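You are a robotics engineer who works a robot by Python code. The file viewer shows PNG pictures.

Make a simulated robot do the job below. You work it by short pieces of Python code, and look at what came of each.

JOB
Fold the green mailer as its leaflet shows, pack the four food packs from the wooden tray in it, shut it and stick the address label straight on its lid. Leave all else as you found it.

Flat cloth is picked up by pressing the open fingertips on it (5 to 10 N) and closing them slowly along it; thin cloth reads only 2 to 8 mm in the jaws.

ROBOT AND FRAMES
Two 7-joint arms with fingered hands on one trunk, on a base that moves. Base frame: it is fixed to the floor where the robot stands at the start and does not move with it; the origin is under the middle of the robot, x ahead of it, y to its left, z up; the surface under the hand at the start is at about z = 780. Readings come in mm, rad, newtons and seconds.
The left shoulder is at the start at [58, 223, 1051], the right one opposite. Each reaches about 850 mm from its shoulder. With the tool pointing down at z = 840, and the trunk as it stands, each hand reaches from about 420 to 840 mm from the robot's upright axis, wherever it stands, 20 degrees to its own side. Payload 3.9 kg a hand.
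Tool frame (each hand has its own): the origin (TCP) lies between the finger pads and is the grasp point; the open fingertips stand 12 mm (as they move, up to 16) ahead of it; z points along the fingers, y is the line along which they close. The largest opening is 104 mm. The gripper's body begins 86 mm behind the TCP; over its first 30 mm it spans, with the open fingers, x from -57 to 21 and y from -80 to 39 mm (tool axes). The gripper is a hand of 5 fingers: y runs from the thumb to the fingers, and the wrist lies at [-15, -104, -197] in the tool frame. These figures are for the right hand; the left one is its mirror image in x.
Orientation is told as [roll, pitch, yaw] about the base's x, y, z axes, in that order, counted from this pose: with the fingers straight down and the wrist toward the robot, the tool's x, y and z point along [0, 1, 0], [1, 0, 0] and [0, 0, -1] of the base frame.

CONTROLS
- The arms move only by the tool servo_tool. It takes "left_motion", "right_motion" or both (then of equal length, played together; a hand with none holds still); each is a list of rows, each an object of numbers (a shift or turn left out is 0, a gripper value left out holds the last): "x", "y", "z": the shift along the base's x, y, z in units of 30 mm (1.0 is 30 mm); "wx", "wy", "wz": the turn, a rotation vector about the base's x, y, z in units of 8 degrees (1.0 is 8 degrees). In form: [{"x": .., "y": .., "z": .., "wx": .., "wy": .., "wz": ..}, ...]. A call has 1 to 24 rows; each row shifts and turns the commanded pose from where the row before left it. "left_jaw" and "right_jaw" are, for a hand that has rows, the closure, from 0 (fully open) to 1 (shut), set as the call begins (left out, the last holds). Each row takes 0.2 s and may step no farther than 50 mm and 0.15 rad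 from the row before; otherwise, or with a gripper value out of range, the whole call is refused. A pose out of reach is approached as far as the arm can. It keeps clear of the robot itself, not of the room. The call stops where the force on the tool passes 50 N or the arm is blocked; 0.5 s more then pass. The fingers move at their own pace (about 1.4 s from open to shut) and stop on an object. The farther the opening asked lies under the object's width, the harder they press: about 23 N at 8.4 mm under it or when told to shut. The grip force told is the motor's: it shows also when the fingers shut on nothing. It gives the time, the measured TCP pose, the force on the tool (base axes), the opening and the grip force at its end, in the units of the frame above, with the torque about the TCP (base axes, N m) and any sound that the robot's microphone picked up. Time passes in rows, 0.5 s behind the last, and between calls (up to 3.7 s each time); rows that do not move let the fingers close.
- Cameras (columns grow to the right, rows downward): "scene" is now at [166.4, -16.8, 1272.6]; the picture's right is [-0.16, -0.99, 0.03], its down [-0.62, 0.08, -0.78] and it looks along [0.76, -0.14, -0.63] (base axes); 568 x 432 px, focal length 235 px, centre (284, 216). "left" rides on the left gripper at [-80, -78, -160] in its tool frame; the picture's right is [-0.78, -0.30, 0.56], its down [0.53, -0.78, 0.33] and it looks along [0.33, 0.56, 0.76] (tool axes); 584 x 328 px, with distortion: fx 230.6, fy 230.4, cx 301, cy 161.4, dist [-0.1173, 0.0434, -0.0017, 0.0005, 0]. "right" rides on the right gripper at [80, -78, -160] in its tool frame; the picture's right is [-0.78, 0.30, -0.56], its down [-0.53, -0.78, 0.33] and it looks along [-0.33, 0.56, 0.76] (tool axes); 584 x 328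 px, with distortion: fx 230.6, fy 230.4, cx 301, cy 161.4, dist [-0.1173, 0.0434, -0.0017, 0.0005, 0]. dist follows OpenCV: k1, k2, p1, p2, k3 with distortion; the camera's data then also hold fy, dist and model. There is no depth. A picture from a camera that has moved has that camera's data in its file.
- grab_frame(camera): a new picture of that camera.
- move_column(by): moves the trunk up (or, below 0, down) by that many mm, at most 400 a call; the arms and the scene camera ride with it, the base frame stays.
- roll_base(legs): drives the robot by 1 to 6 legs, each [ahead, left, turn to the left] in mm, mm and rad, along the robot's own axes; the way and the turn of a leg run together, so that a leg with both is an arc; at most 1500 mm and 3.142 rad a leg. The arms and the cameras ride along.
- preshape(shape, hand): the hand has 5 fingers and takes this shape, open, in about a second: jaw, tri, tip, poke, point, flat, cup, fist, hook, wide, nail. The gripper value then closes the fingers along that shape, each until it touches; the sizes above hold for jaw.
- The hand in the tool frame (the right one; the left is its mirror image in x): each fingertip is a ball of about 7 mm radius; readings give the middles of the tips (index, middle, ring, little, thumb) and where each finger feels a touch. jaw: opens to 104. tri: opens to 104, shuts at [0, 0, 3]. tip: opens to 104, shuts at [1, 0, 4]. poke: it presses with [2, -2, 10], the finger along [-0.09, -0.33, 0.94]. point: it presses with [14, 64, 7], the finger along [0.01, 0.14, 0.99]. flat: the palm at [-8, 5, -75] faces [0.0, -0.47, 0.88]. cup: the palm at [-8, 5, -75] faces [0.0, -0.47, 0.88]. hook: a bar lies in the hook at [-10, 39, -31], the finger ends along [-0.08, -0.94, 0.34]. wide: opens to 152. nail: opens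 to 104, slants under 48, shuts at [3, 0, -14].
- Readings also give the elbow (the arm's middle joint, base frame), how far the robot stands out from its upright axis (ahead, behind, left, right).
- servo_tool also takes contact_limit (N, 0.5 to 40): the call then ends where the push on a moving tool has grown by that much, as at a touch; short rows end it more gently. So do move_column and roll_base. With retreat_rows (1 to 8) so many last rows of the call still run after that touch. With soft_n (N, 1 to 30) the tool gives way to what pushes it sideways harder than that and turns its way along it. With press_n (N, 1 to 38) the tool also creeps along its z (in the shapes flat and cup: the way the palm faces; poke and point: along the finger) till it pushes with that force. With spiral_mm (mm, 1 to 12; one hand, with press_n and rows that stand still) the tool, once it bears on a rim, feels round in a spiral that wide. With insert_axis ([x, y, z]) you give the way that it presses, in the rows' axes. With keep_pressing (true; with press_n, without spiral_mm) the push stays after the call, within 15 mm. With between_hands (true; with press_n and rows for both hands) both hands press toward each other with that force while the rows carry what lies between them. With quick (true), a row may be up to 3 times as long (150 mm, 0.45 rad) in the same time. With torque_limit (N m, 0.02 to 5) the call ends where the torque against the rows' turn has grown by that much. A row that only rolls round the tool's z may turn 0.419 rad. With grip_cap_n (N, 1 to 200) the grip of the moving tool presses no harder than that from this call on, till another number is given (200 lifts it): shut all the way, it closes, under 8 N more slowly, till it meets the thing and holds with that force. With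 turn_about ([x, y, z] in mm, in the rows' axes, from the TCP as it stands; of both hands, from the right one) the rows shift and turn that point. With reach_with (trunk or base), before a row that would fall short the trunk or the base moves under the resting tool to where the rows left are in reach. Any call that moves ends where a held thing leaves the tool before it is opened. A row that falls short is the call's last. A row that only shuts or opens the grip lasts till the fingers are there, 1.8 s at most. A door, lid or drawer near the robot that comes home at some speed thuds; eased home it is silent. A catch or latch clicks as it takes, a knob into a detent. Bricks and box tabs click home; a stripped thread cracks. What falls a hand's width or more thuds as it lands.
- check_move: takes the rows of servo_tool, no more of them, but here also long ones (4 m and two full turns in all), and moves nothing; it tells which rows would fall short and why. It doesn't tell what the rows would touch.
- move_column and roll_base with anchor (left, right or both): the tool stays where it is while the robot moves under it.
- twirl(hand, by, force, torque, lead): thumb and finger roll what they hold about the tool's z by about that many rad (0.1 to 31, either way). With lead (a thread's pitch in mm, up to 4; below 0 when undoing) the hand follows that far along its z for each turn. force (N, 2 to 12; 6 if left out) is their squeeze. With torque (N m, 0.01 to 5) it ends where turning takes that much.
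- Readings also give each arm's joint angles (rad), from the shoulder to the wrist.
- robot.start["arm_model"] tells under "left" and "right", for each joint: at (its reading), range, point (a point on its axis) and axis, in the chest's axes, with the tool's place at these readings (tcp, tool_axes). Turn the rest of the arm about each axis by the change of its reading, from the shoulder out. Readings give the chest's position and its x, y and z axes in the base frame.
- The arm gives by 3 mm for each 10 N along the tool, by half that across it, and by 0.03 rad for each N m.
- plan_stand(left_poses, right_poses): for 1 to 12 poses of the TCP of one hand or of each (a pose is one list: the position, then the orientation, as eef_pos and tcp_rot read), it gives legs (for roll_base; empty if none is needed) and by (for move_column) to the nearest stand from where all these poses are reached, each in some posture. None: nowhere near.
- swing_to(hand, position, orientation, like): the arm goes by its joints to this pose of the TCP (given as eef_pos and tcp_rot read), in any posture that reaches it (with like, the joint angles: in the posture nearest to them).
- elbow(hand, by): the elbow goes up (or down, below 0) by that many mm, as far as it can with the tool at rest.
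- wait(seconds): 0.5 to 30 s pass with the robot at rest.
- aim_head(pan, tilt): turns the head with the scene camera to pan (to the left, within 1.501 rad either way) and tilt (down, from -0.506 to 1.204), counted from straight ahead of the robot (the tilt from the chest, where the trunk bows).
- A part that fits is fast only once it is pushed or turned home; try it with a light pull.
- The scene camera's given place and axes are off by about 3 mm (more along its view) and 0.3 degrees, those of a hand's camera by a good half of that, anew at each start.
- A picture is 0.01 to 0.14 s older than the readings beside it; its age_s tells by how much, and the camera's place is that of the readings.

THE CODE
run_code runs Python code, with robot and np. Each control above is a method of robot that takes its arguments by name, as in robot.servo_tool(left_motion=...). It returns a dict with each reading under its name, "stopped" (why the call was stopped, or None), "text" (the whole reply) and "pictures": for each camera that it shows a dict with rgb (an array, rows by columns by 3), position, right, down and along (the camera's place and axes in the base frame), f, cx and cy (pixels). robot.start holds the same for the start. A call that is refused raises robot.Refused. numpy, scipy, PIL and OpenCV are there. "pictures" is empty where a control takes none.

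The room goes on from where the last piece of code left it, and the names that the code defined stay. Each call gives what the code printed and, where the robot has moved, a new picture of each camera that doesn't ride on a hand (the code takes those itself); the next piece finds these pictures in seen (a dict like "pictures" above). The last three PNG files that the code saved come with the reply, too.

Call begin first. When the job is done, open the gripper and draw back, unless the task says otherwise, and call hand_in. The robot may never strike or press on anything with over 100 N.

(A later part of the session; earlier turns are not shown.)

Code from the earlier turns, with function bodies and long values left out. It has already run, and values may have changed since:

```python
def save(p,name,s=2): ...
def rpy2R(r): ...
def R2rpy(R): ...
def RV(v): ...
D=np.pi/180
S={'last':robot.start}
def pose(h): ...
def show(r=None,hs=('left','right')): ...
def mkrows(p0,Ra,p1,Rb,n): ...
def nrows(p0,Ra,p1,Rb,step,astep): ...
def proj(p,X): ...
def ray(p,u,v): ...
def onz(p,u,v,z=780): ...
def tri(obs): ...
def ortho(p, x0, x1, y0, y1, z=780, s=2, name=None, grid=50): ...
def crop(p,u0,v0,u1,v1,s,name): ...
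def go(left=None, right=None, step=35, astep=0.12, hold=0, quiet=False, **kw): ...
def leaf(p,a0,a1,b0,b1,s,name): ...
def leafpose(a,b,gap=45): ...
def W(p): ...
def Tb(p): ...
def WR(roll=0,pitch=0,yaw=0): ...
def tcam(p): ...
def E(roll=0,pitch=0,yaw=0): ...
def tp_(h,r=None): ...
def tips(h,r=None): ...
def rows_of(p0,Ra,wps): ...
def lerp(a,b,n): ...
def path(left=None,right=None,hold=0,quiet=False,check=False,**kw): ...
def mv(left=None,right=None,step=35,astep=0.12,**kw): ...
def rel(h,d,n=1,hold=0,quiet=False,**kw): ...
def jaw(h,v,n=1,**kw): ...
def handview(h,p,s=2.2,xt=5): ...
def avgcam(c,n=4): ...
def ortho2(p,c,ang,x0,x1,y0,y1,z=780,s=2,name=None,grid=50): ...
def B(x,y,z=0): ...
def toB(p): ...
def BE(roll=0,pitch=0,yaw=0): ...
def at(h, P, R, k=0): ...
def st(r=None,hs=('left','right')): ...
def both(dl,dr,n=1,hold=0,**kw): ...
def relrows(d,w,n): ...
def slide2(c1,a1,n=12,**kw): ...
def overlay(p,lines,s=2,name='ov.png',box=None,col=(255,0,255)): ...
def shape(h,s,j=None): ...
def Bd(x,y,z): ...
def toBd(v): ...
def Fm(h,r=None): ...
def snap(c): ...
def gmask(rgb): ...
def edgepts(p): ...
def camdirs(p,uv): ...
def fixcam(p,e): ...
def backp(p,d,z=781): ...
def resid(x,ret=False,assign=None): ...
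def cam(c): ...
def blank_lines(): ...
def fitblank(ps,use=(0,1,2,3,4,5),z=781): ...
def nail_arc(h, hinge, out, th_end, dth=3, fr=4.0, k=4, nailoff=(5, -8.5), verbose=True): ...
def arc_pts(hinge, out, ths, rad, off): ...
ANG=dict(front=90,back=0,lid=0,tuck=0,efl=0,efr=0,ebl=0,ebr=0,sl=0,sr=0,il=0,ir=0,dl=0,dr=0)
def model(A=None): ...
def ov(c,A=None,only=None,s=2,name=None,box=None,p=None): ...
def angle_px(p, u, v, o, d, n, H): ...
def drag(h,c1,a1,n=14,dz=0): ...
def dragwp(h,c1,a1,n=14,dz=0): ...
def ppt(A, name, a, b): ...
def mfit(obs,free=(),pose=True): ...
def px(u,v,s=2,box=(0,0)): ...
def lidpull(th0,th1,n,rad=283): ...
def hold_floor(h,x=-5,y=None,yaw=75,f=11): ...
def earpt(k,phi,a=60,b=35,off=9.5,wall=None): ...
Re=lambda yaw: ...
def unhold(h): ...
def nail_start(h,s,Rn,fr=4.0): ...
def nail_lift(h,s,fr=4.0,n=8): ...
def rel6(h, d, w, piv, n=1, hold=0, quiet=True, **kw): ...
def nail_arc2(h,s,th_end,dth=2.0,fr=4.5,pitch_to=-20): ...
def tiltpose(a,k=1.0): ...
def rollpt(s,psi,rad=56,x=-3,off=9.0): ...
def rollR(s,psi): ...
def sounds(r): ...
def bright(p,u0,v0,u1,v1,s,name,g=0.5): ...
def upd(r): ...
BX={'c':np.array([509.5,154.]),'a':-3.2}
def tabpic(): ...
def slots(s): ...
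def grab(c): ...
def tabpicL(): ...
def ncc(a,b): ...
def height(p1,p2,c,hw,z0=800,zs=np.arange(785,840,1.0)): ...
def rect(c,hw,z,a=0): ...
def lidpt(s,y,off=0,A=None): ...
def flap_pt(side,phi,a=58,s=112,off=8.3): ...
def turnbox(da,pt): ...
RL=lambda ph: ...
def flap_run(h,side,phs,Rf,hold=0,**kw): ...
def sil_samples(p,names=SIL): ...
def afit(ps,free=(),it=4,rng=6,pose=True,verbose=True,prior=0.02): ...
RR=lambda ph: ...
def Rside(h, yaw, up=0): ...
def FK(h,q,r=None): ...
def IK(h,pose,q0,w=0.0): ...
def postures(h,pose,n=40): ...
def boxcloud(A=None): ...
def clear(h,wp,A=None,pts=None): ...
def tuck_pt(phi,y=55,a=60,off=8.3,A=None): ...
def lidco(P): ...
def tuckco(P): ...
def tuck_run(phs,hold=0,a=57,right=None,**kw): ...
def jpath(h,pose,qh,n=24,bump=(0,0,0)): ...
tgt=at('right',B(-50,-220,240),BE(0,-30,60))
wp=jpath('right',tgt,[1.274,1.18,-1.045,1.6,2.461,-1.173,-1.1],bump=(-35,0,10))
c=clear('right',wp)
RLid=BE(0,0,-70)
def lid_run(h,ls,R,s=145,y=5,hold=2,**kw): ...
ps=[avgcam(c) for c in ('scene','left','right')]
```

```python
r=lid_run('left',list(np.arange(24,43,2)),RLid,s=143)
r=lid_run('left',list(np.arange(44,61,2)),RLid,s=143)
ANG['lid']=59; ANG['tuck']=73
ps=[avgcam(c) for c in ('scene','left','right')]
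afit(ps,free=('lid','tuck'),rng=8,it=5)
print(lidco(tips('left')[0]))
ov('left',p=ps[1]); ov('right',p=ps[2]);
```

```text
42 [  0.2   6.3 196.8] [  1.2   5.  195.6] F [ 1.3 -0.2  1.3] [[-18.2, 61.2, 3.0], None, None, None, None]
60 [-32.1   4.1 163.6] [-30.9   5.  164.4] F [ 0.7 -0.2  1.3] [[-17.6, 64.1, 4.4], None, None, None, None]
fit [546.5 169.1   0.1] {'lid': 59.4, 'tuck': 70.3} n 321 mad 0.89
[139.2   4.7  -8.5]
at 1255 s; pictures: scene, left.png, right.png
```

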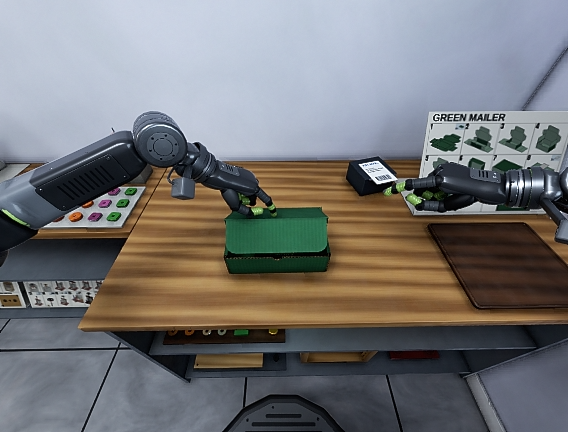

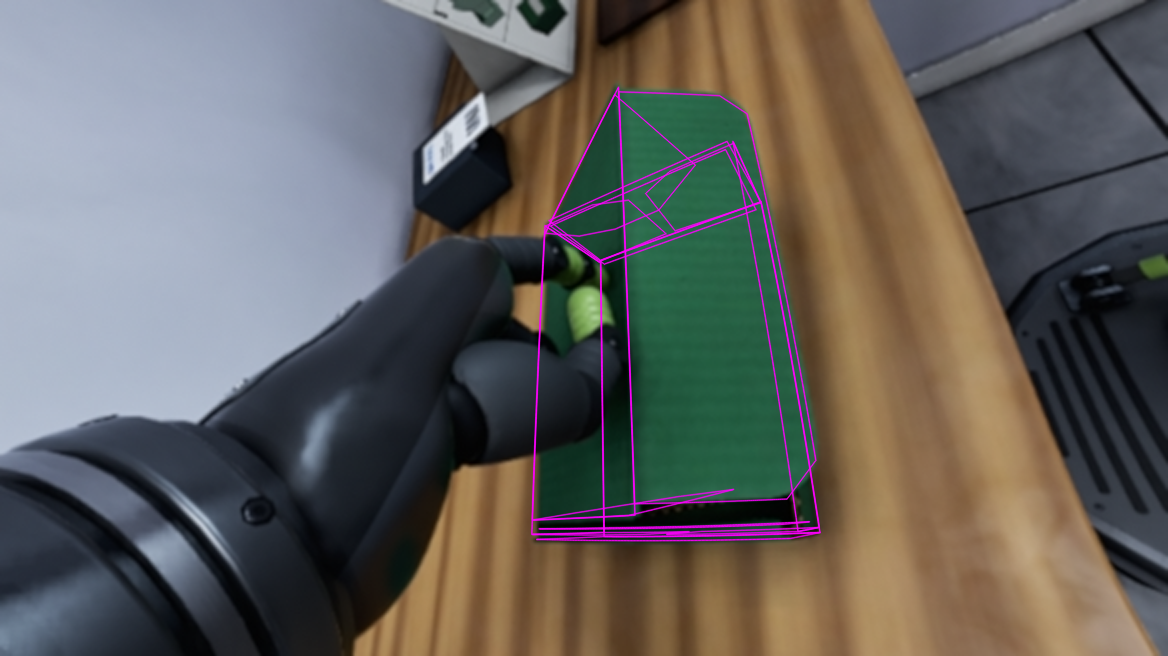

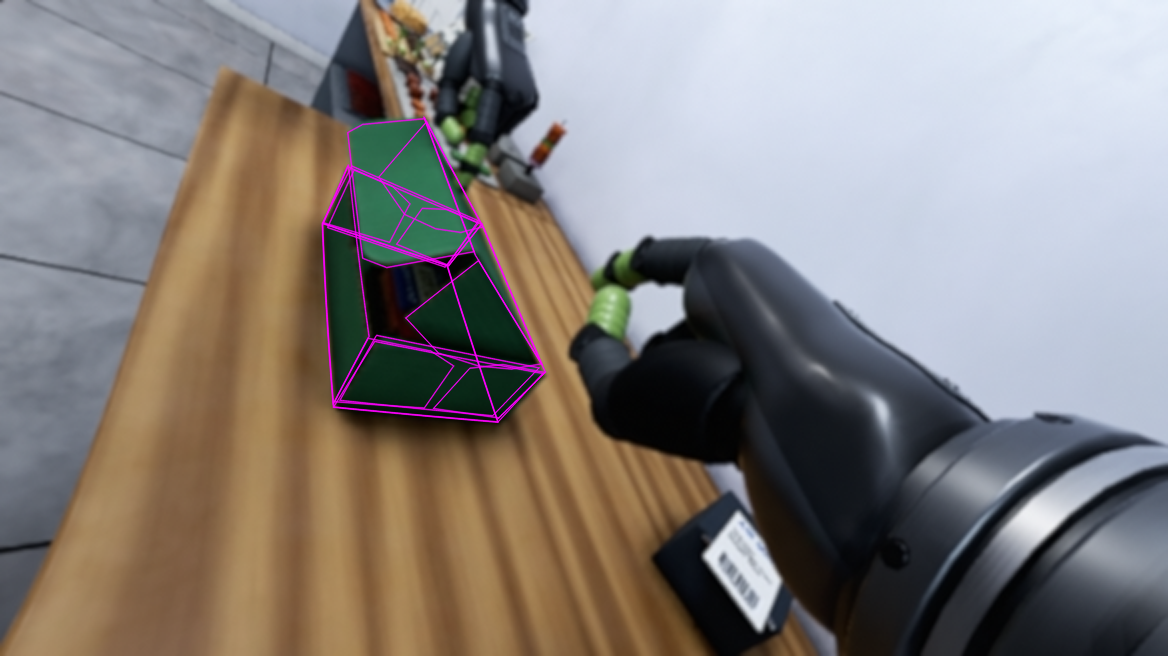

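```python
r=lid_run('left',list(np.arange(56,30,-4)),RLid,s=143,hold=0)
r=mv(left=at('left',B(70,40,240),BE(0,0,-85)),quiet=True,step=20)
r=shape('right','jaw',0.555); print(r['right_fingertips'])
ANG['lid']=44
ps=[avgcam(c) for c in ('scene','left','right')]
afit(ps,free=('lid','tuck'),rng=10,it=6)
RBk=BE(0,0,-97)
wp=[at('left',B(112,50,170),RBk),at('left',B(112,50,42),RBk),at('left',B(93,50,42),RBk)]
path(left=wp,check=True); print(clear('left',wp))
ov('left',p=ps[1]); ov('right',p=ps[2]);
```

```text
32 [ 24.6   6.1 208.6] [ 22.8   5.  208.2] F [0.8 0.2 0.4] None
[[6.2, 30.0, 4.0], [-11.0, 29.7, 4.5], [-26.4, 30.1, 0.6], [-42.4, 32.7, -12.1], [-0.6, -30.2, 2.9]]
fit [545.6 168.8  -0.2] {'lid': 35.8, 'tuck': 70.7} n 375 mad 0.83
left hand would fall short: row 1, 2 (row 1: the arm is stretched; short by 11.0 mm and 0.017 rad; another posture of the arm reaches the last pose; with reach_with the robot looks for a place from which the rows are in reach)
left fingertips at the last pose, as now bent (base frame): [[671.0, -71.0, 820.0], [728.0, -25.0, 879.0], [742.0, -31.0, 884.0], [752.0, -37.0, 888.0], [684.0, -42.0, 846.0]]
[68. 19.  2.]
at 1262 s; pictures: scene, left.png, right.png
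```

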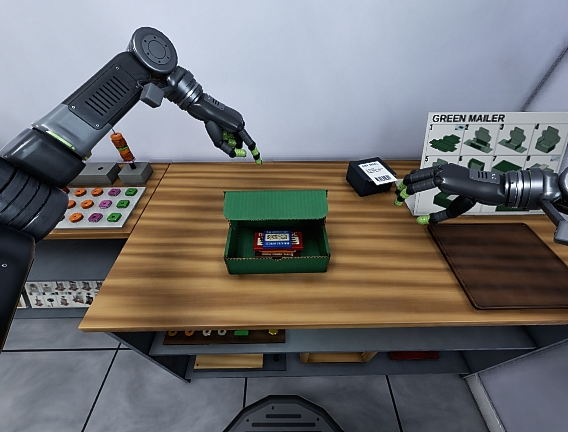

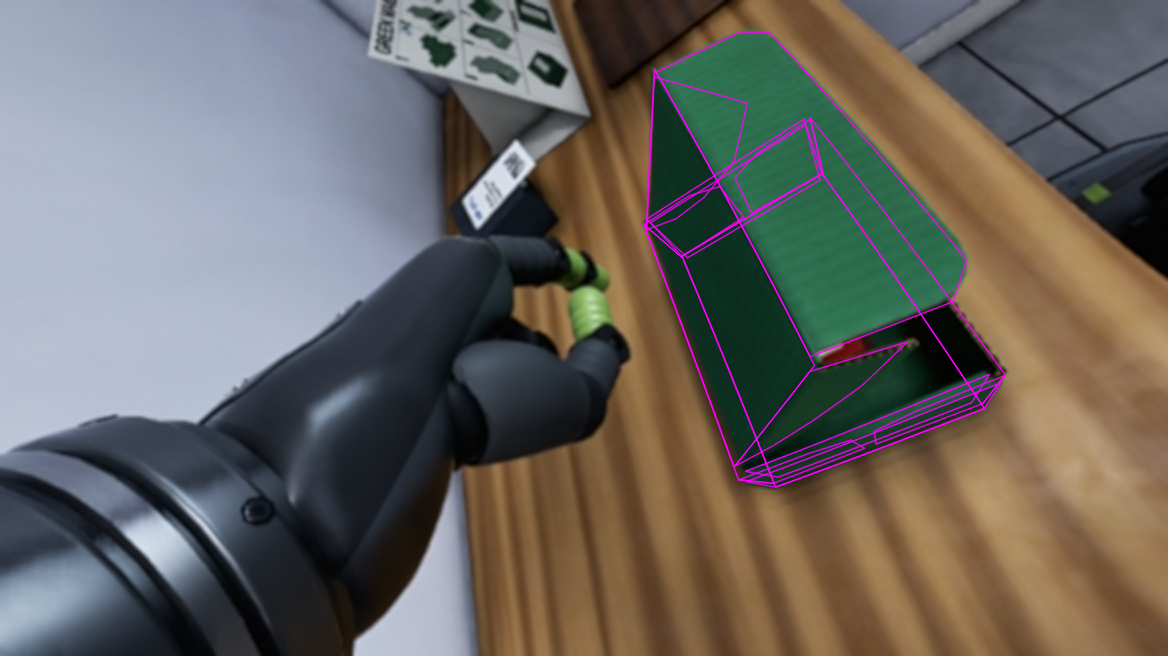

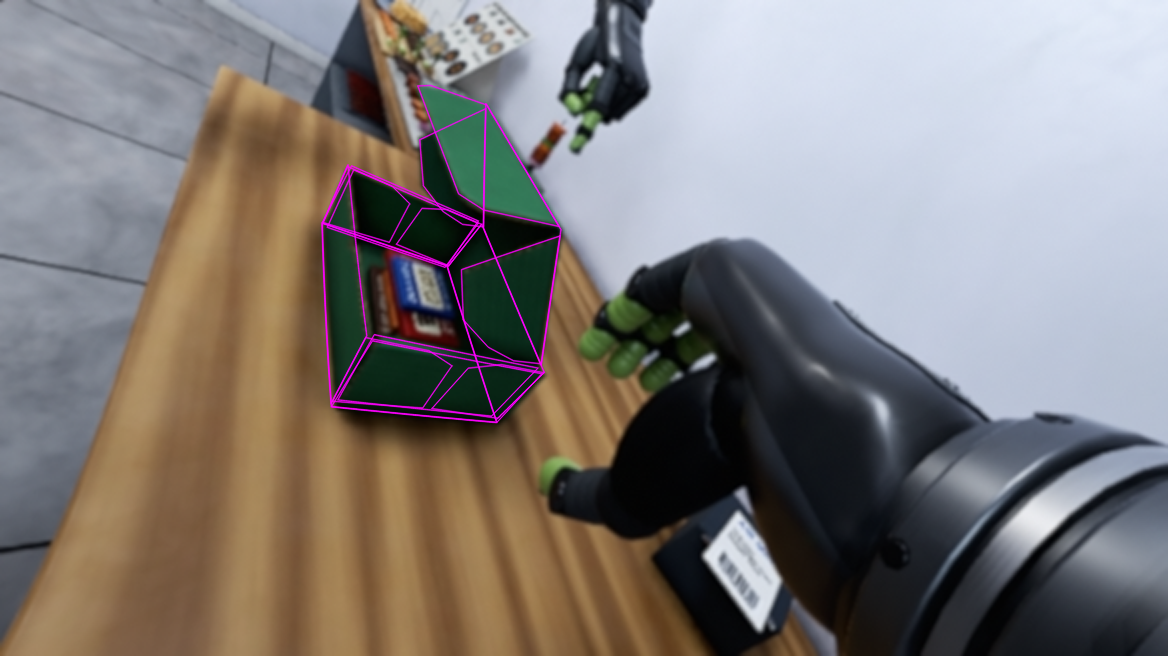

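```python
RBk=BE(0,0,-91)
r=mv(left=at('left',B(108,50,180),RBk),quiet=True,step=20)
r=mv(left=at('left',B(108,50,42),RBk),step=10,hold=1,contact_limit=1.5)
r=mv(left=at('left',B(95,50,42),RBk),step=3,hold=1,contact_limit=0.8)
print(np.round([toB(t) for t in tips('left')],1))
def fork(l,phi,y=70,a=45,back=0):
    A={'lid':l}; T=tuck_pt(phi,y=y,a=a,A=A); model(A); o,d,n=model.FR['lid']; x=T-o; sT,nT=x@d,x@n
    sF=sT-np.sqrt(60.2**2-(nT+8.3)**2); F=o+d*sF-n*8.3+[0,y,0]
    v=F-T; el=np.arctan2(v[2],v[0])/D
    R=BE(0,-el-1.2,0); return (B(*T)-R@np.array([0,-30.2,2.9])-R[:,2]*back,R)
for l,ph in ((36,71),(45,85),(55,103),(72,101)):
    p,R=fork(l,ph); print(l,ph,np.round(toB(p)),np.round(R2rpy(R)/D))
path(right=[(B(-40,-60,290),BE(0,-10,20)),fork(36,71,back=50),fork(36,71),fork(45,85),fork(55,103),fork(72,101)],check=True)
ov('left');
```

```text
L [668.9 279.6 820.9] rpy [  0.3  -0.1 -91. ] F [0.  0.1 0.2] w 0.0 gf 0.1
L [656.8 281.4 821.8] rpy [ -0.2   0.2 -91.2] F [-0.5 -0.2 -0.8] w 0.0 gf 0.1
[[ 96.1  51.2  42.1]
 [121.4 120.5  99.4]
 [135.9 122.8 105.2]
 [148.  122.  108.1]
 [ 92.5  83.6  68.1]]
36 71 [-15.  70. 208.] [ 0.  3. -0.]
45 85 [-32.  70. 185.] [  0. -13.  -0.]
55 103 [-39.  70. 154.] [  0. -26.  -0.]
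72 101 [-57.  70. 116.] [  0. -44.  -0.]
every row is in reach
right fingertips at the last pose, as now bent (base frame): [[569.0, 5.0, 913.0], [561.0, -11.0, 913.0], [553.0, -24.0, 917.0], [540.0, -36.0, 927.0], [526.0, 18.0, 872.0]]
at 1271 s; pictures: scene, left.png
```

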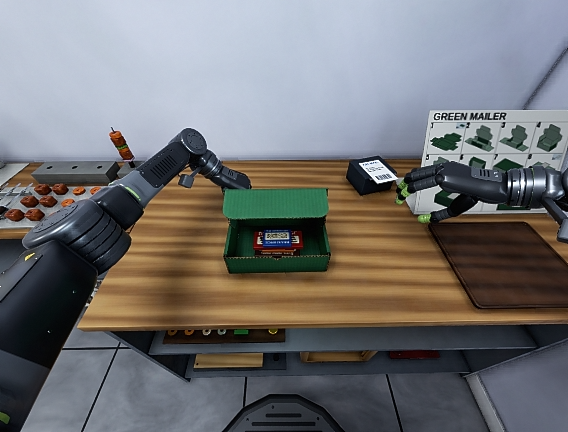

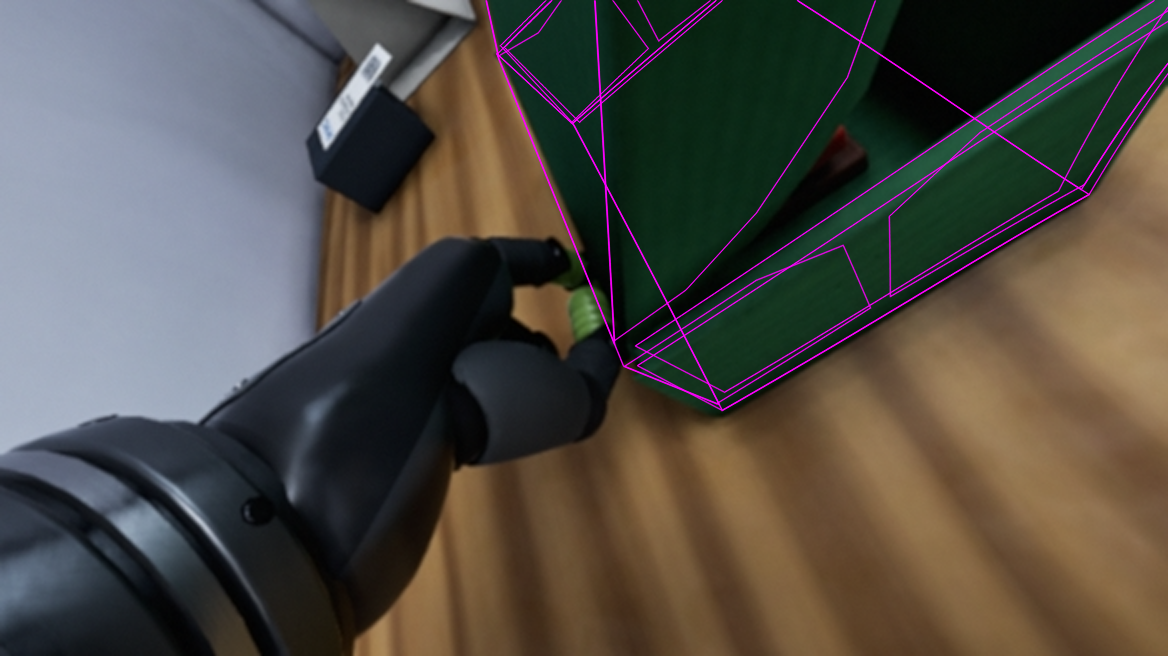

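```python
r=mv(right=(B(-40,-60,290),BE(0,-10,20)),quiet=True)
r=mv(right=fork(36,71,back=50),quiet=True,step=20)
r=mv(right=fork(36,71,back=4),step=6,hold=1,contact_limit=1.5)
def fork_run(seq,hold=2,**kw):
    r=path(right=[fork(l,ph) for l,ph in seq],hold=hold,quiet=True,**kw)
    print(seq[-1],np.round(toB(tp_('right')[0]),1),np.round(toB(fork(*seq[-1])[0]),1),'F',np.round(Fm('right'),1),'Fl',np.round(Fm('left'),1),r['right_width'],r.get('right_touch'),r.get('left_touch')); return r
r=fork_run(list(zip(np.linspace(36,46,8),np.linspace(71,85,8))))
r=fork_run(list(zip(np.linspace(47,56,9),np.linspace(87,102,9))))
ANG['lid']=56; ANG['tuck']=102
ps=[avgcam(c) for c in ('scene','left','right')]
ov('left',p=ps[1]); ov('right',p=ps[2]);
```

```text
R [531.3 238.9 993.4] rpy [-0.1  3.  -0.2] F [-0.9 -0.7  0.2] w 46.0 gf 0.0
(np.float64(46.0), np.float64(85.0)) [-33.9  70.9 182.9] [-33.5  70.  182.6] F [-1.6  0.7  1.9] Fl [ 0.2 -0.1  0.2] 47.0 [None, None, None, None, [-0.3, -29.6, 8.4]] None
(np.float64(56.0), np.float64(102.0)) [-42.   69.6 152. ] [-41.1  70.  152.7] F [-2.7  0.4  2.3] Fl [0.2 0.2 0.1] 46.8 [None, None, None, None, [0.2, -28.2, 8.1]] None
at 1282 s; pictures: scene, left.png, right.png
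```

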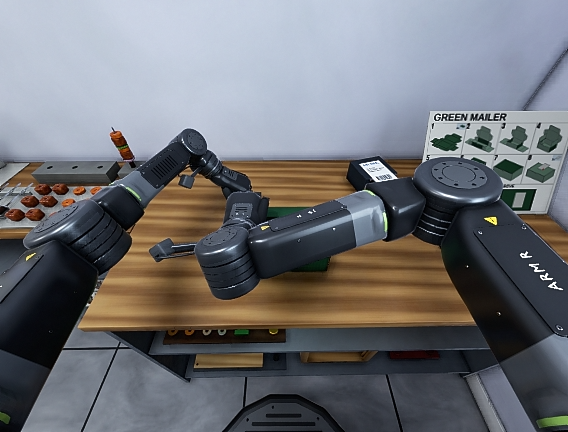

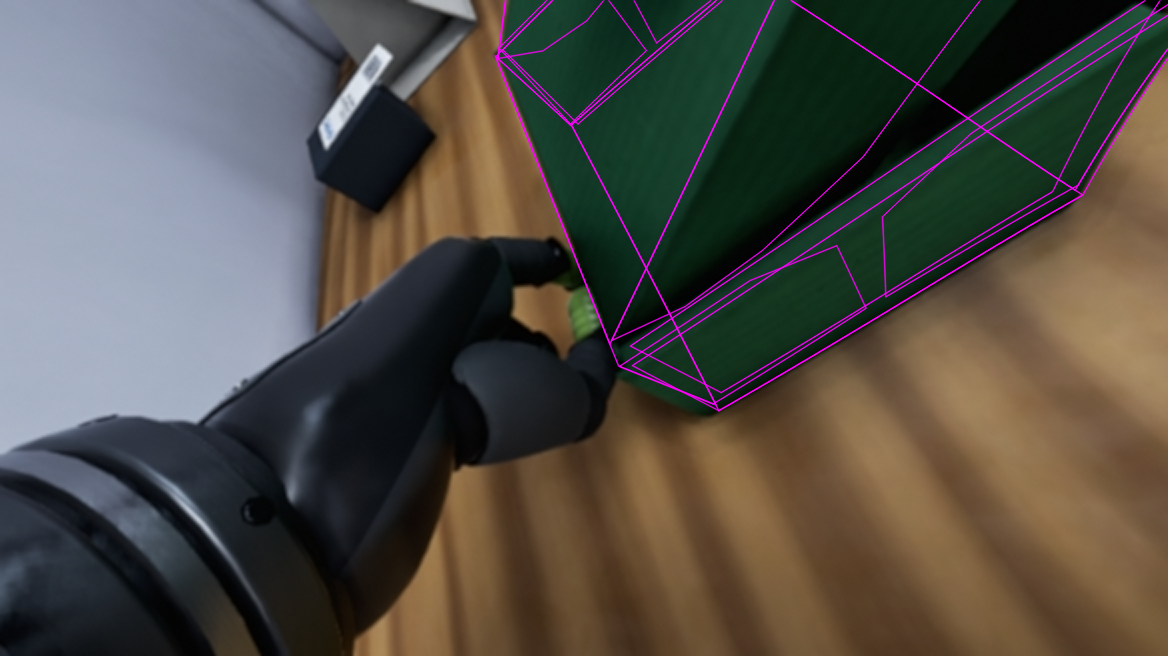

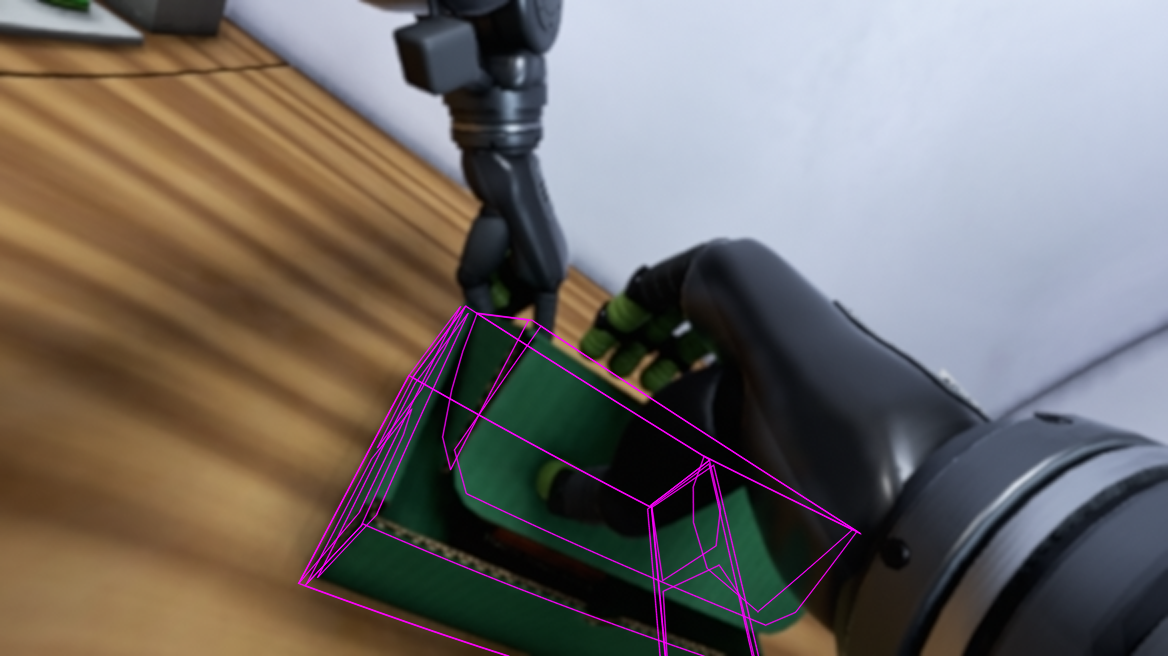

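```python
ANG['lid']=60; ANG['tuck']=99; turnbox(2.5,(85,100,0))
afit(ps,free=('lid','tuck'),rng=8,it=6)
print(tuckco(tips('right')[4]),lidco(tips('right')[0]))
M=model(); print(np.round(M['tuck'][2:4],1),np.round(M['front'][1],1))
q=dict(ps[2]); q['rgb']=(255*(q['rgb']/255.)**0.65).astype(np.uint8)
ov('right',p=q,s=4,box=(140,140,440,328),only=('tuck','front','lid','sl'));
save(ps[0],'s.png',2)
```

```text
fit [544.3 167.6  -1.5] {'lid': 57.7, 'tuck': 101.3} n 127 mad 0.75
[43.5 88.8 69. ] [128.   76.7 -10.8]
[[-72.3 -94.  104. ]
 [-72.3  94.  104. ]] [ -83.1 -121.    80.1]
at 1282 s; pictures: right.png, s.png
```

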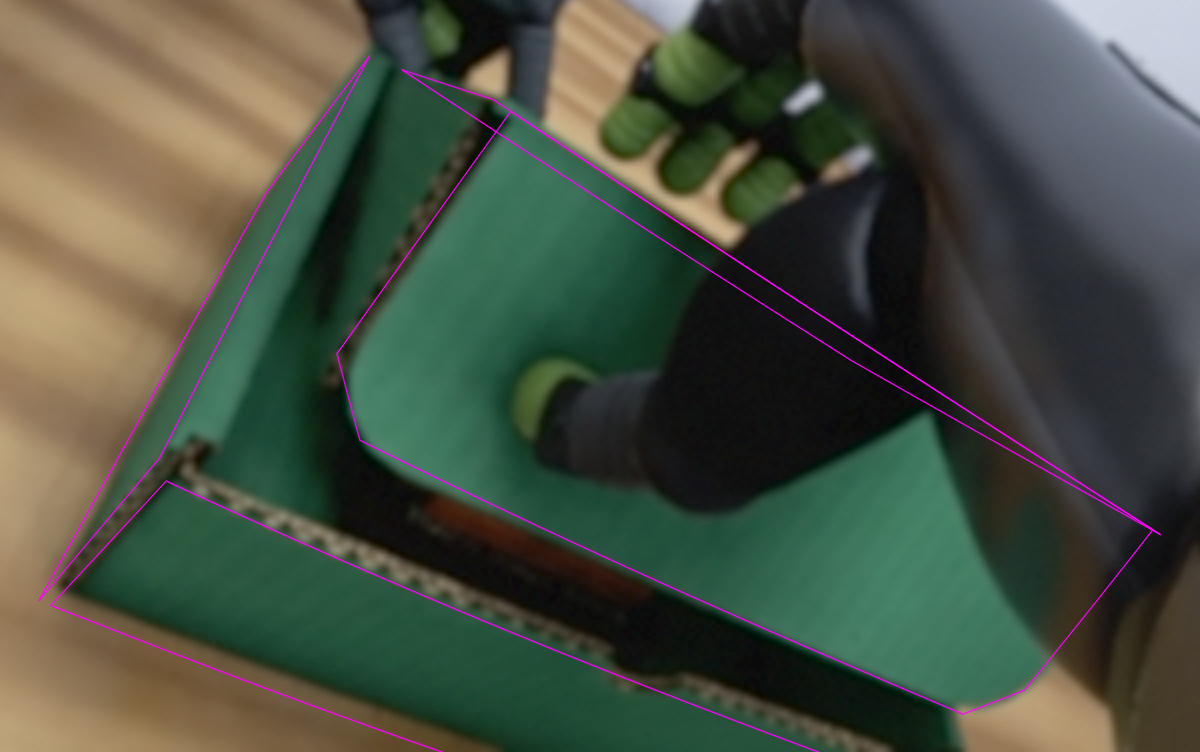

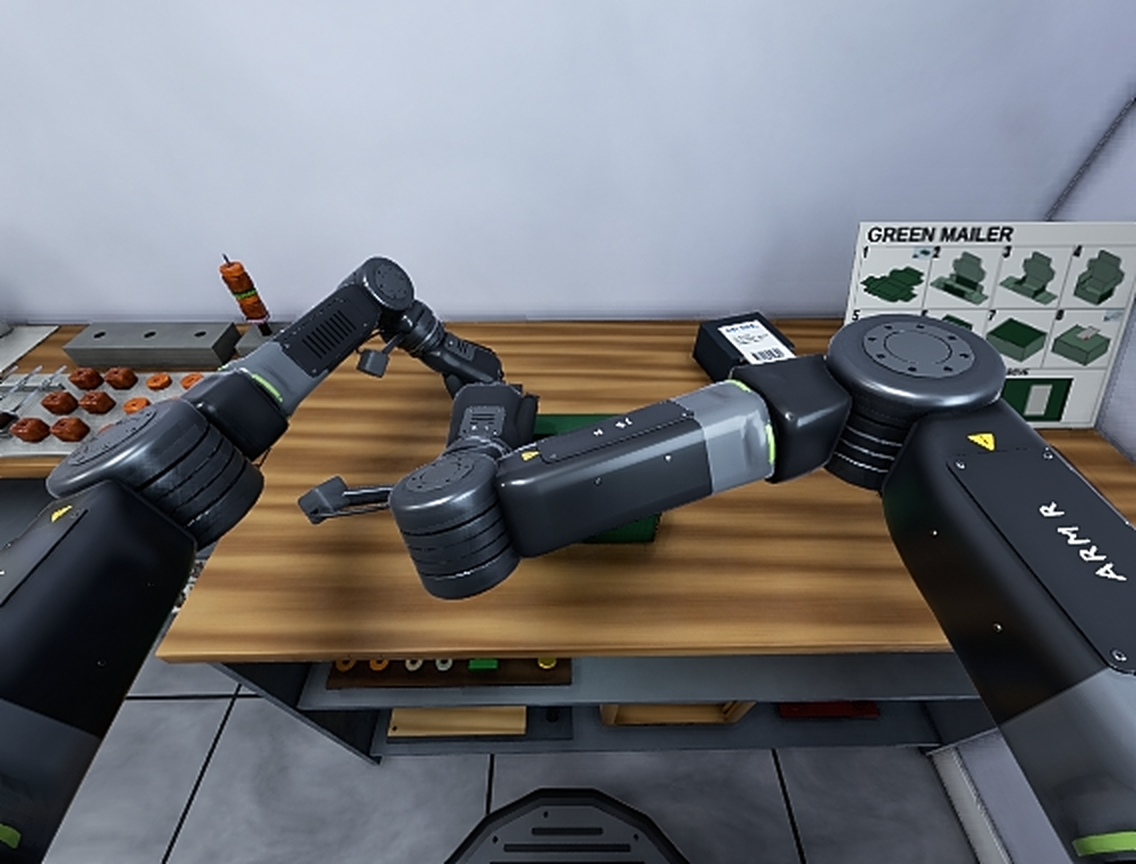

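```python
p=ps[2]; b=(140,140)
for uv in ((188,470),(400,563),(605,655),(700,688),(870,745)):
    print('wall',np.round(toB(onz(p,*px(*uv,4,b),860.5)),1))
for uv in ((75,592),(300,680),(490,745)):
    print('foot',np.round(toB(onz(p,*px(*uv,4,b),780.5)),1))
for z in (100,104,108):
    print('tip',z,[np.round(toB(onz(p,*px(*uv,4,b),780+z)),1) for uv in ((440,488),(700,603),(940,706))])
print(np.round(toB(tips('right')[4]),1))
```

```text
wall [-79.5 118.1  80.5]
wall [-78.8  69.   80.5]
wall [-80.   12.7  80.5]
wall [-78.8 -17.4  80.5]
wall [-76.4 -81.   80.5]
foot [-74.  117.2   0.5]
foot [-73.9  54.5   0.5]
foot [-72.8  -7.    0.5]
tip 100 [array([-71.4,  72.7, 100. ]), array([-70.2,  -0.2, 100. ]), array([-70. , -89.9, 100. ])]
tip 104 [array([-74.2,  74.5, 104. ]), array([-73.1,   3.5, 104. ]), array([-72.9, -84. , 104. ])]
tip 108 [array([-77. ,  76.4, 108. ]), array([-76. ,   7.2, 108. ]), array([-75.8, -78.1, 108. ])]
[-68.5  69.  134.8]
at 1282 s; pictures: none, as the robot has not moved
```

```python
BX['c']=BX['c']+[4.3,0]; BX['a']+=0.7
print(toB(tips('right')[4]),tuck_pt(103,y=70,a=45,A={'lid':58}))
r=fork_run([(57,101),(58,102.5),(59,104),(60.5,104),(62,104),(63.5,104),(65,104)],contact_limit=4)
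ANG['lid']=65; ANG['tuck']=103
p=avgcam('right'); q=dict(p); q['rgb']=(255*(q['rgb']/255.)**0.65).astype(np.uint8)
ov('right',p=q,s=4,box=(140,140,440,328),only=('tuck','front','lid','sl'));
```

```text
[-71.987  69.765 134.752] [-67.753  70.    130.456]
(65, 104) [-49.4  70.5 131.1] [-49.6  70.  131.5] F [-2.8 -0.1  1.7] Fl [ 1.3  0.3 -0. ] 46.0 [None, None, None, None, [0.2, -27.0, 8.2]] [None, None, None, None, [-24.5, 30.4, -26.5]]
at 1284 s; pictures: scene, right.png
```

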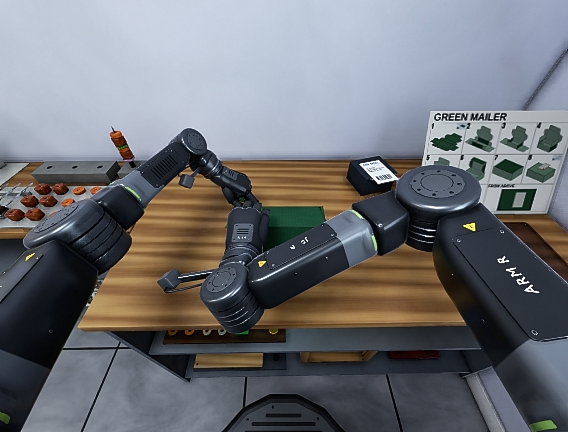

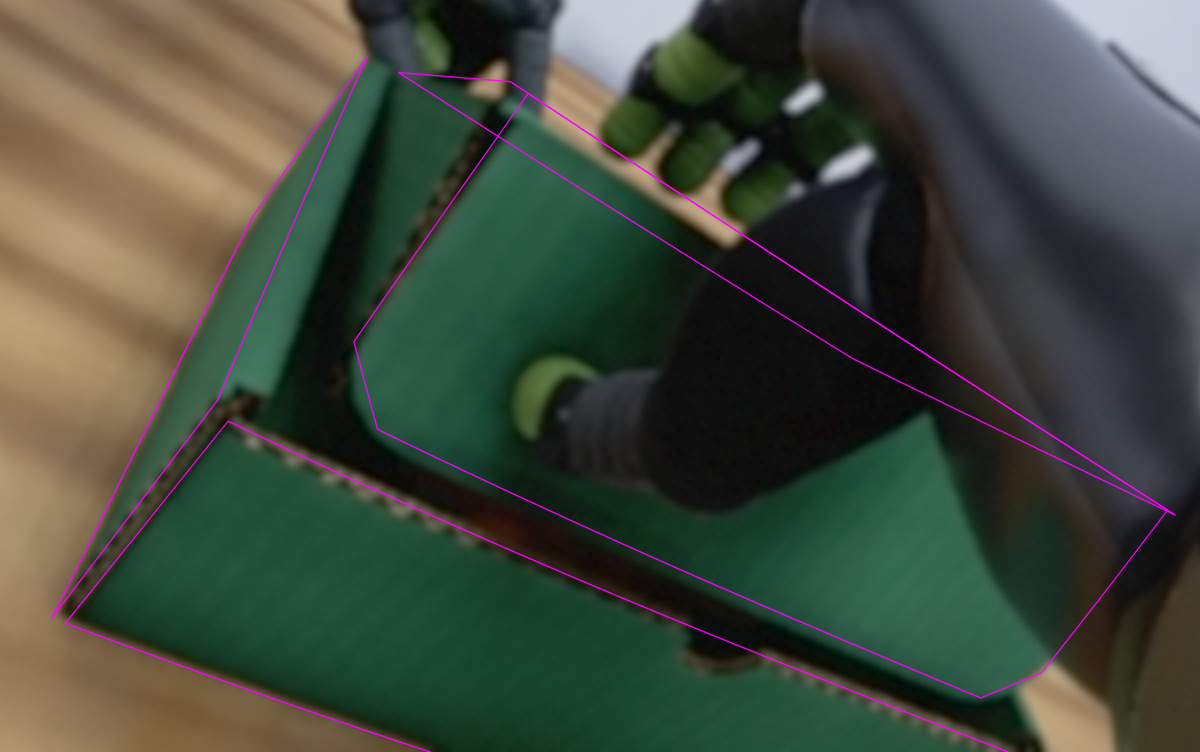

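```python
r=fork_run([(66.5,104),(68,103.5),(69.5,103),(71,102.5),(72,102)],contact_limit=3)
print(np.round([toB(t) for t in tips('right')],1))
ANG['lid']=73; ANG['tuck']=101
p=avgcam('right'); q=dict(p); q['rgb']=(255*(q['rgb']/255.)**0.65).astype(np.uint8)
ov('right',p=q,s=4,box=(140,140,440,328),only=('tuck','front','lid','sl'));
```

```text
(72, 102) [-56.9  68.4 115.5] [-56.7  70.  115.4] F [-1.7  0.4  1.1] Fl [1.2 0.2 0. ] 47.6 [[5.7, 25.5, 7.4], [-11.3, 24.7, 6.1], None, None, [-0.4, -27.7, 6.5]] [None, None, None, None, [-24.9, 30.9, -27.1]]
[[-32.3  74.6 133.1]
 [-32.1  57.4 132.6]
 [-34.5  42.  135.7]
 [-41.3  26.  146.7]
 [-78.5  67.9  93. ]]
at 1286 s; pictures: scene, right.png
```

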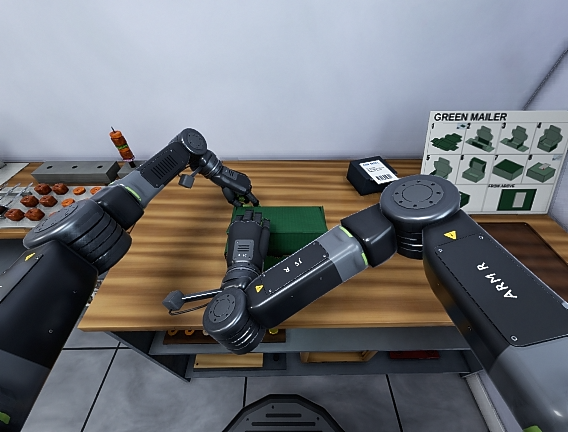

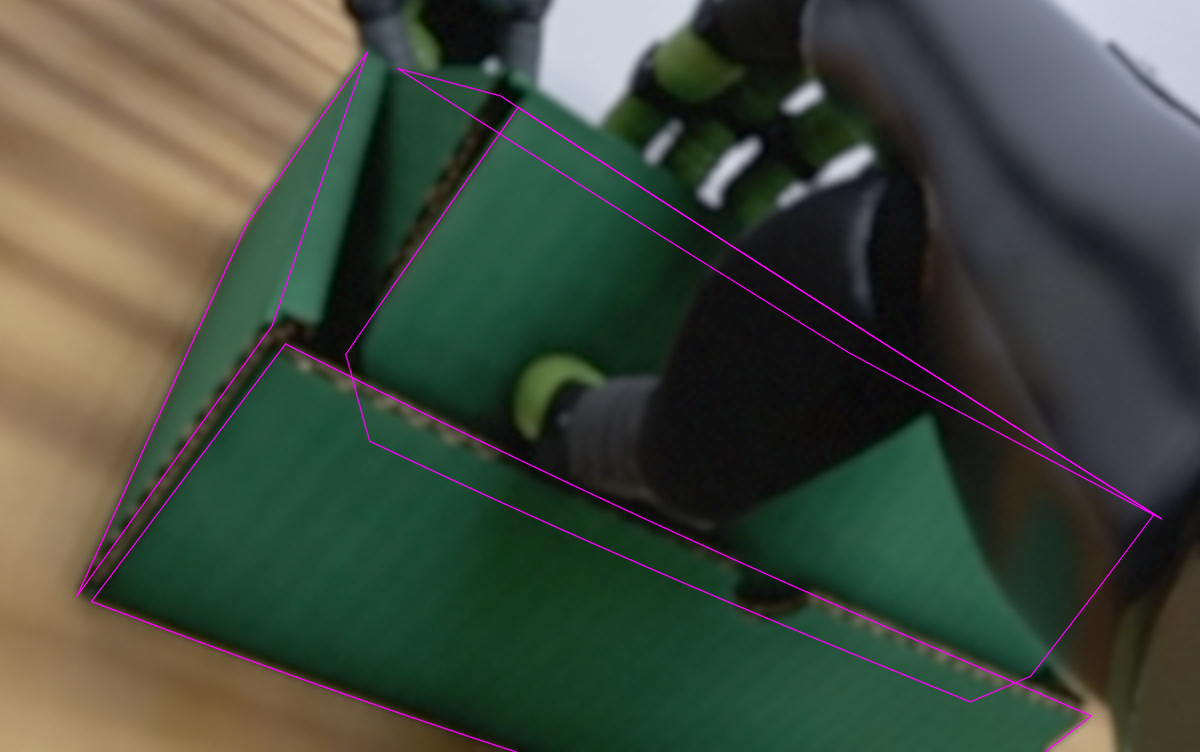

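```python
seq=list(zip(np.linspace(72.3,77,10),np.linspace(-42,-15,10),np.linspace(128,133,10)))
r=path(right=[at('right',B(*lidpt(s,58,-8.3,A={'lid':l})),BE(0,pt,0),k=1) for l,pt,s in seq],hold=1)
r=path(right=[at('right',B(*lidpt(133,58,-8.3,A={'lid':l})),BE(0,-15,0),k=1) for l in np.arange(78,89.1,1)],hold=2,contact_limit=6)
print(np.round([toB(t) for t in tips('right')],1),Fm('right'),Fm('left'))
ANG['lid']=89; ANG['tuck']=90
p=avgcam('right'); q=dict(p); q['rgb']=(255*(q['rgb']/255.)**0.65).astype(np.uint8)
ov('right',p=q,s=4,box=(140,140,440,328),only=('front','lid','sl')); ov('left',only=('front','lid','sl'));
```

```text
R [477.1 238.1 903.2] rpy [ -0.2 -15.4  -0.8] F [0.6 1.8 1.3] w 46.3 gf 0.0
   right_touch : [None, [-11.5, 29.0, 12.1], None, None, None]
R [474.  238.8 873.1] rpy [  0.2 -15.1  -1. ] F [ 0.2 -0.6  1.2] w 45.6 gf 0.1
   right_touch : [None, [-11.1, 28.9, 12.6], None, None, None]
[[ -45.5   76.3   97.1]
 [ -45.7   60.7   97.1]
 [ -46.4   43.7  100.2]
 [ -47.2   27.7  113.1]
 [-104.7   70.8   82.8]] [ 0.189 -0.553  1.16 ] [ 0.043 -0.09  -0.65 ]
at 1291 s; pictures: scene, right.png, left.png
```

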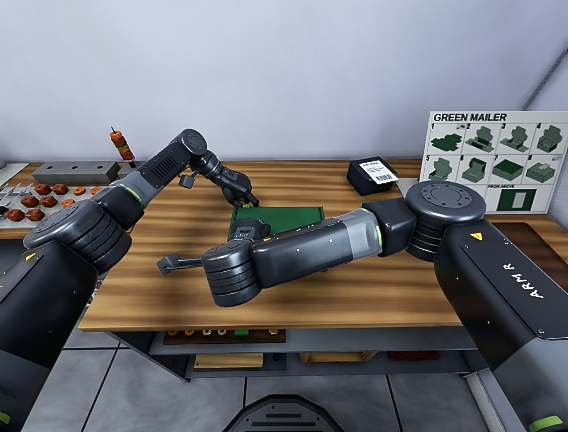

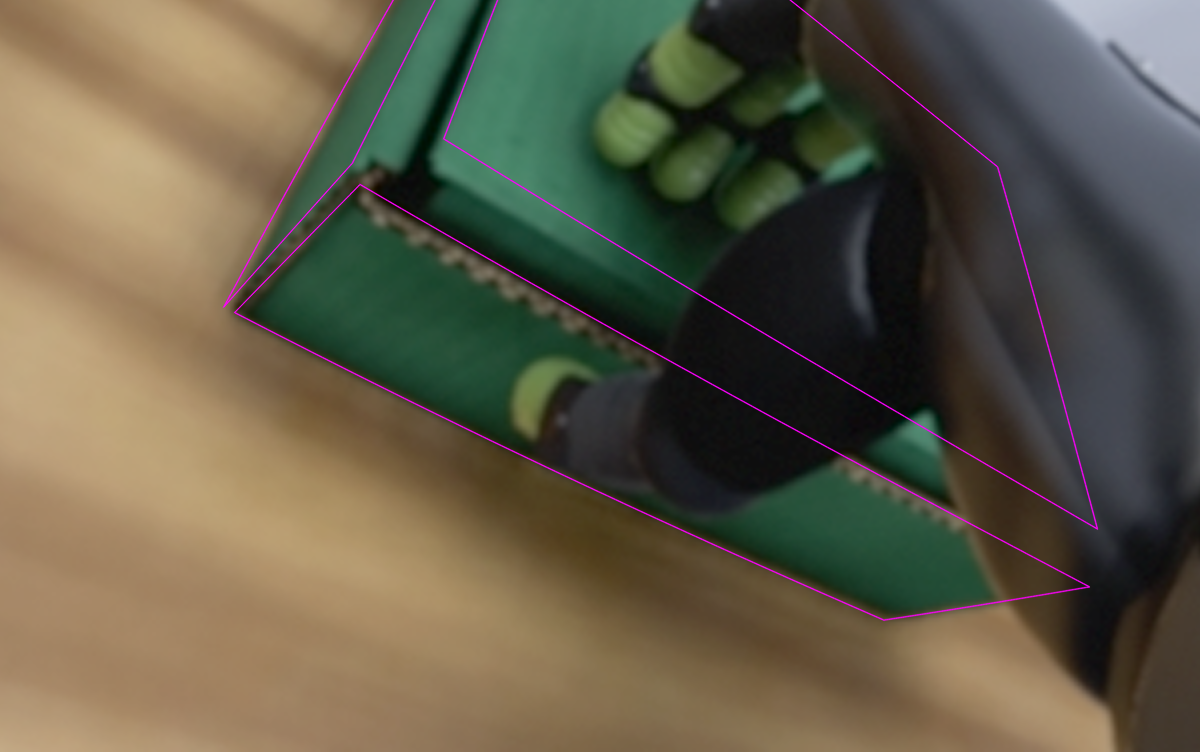

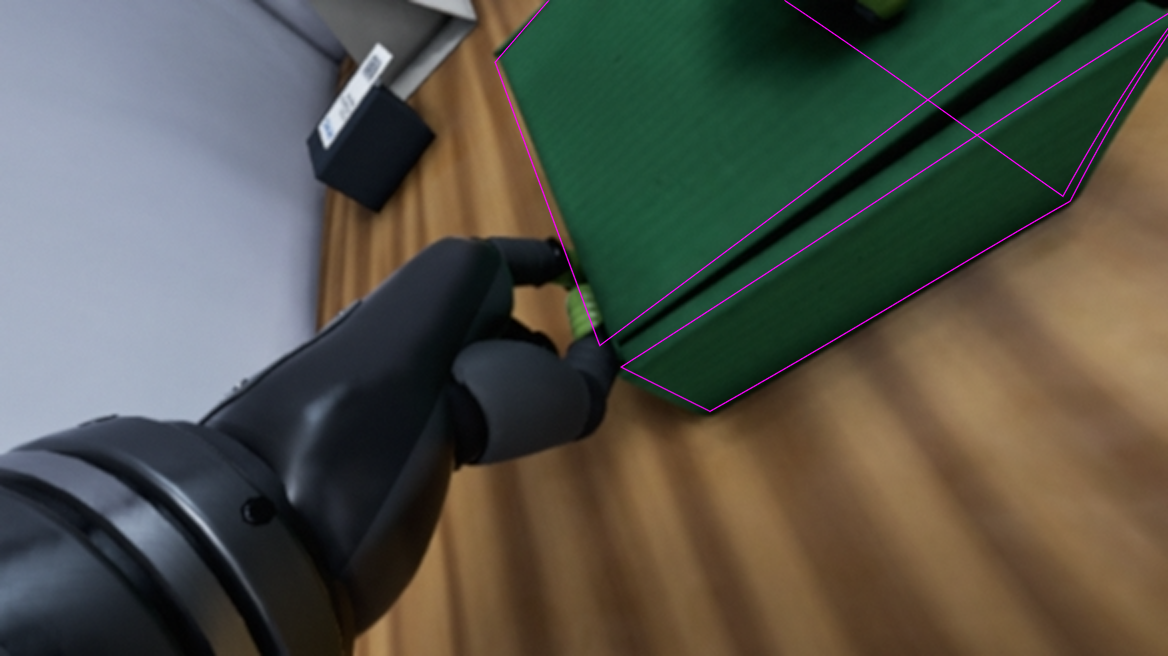

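```python
for i in range(8):
    r=rel('right',[0,0,-2],n=1,hold=3,quiet=True)
    f=Fm('right'); print(np.round(toB(tips('right')[1]),1),np.round(f,1),[t is not None for t in r.get('right_touch',[])])
    if f[2]>5 or toB(tips('right')[1])[2]<84: break
p=avgcam('right'); q=dict(p); q['rgb']=(255*(q['rgb']/255.)**0.65).astype(np.uint8)
crop(q,140,100,440,328,4,'right.png'); save(avgcam('left'),'left.png')
```

```text
[-46.6  58.2  96.2] [0.2 0.6 1.2] [False, True, False, False, False]
[-45.   58.6  93.3] [-0.   0.3  1.4] [False, True, False, False, False]
[-45.5  58.3  91. ] [-0.2 -0.1  0.7] [False, True, False, False, False]
[-45.7  59.6  89.8] [0.  0.2 1.3] [False, True, False, False, False]
[-46.1  58.   86. ] [-0.1  0.1  1. ] [False, True, False, False, False]
[-45.6  58.1  85.7] [-0.1  0.4  1.9] [False, True, False, False, False]
[-46.1  57.7  84.9] [-0.1  0.2  4.5] [False, True, False, False, False]
[-45.9  58.4  84.4] [-0.4  0.7  7.7] [False, True, False, False, False]
at 1300 s; pictures: scene, right.png, left.png
```

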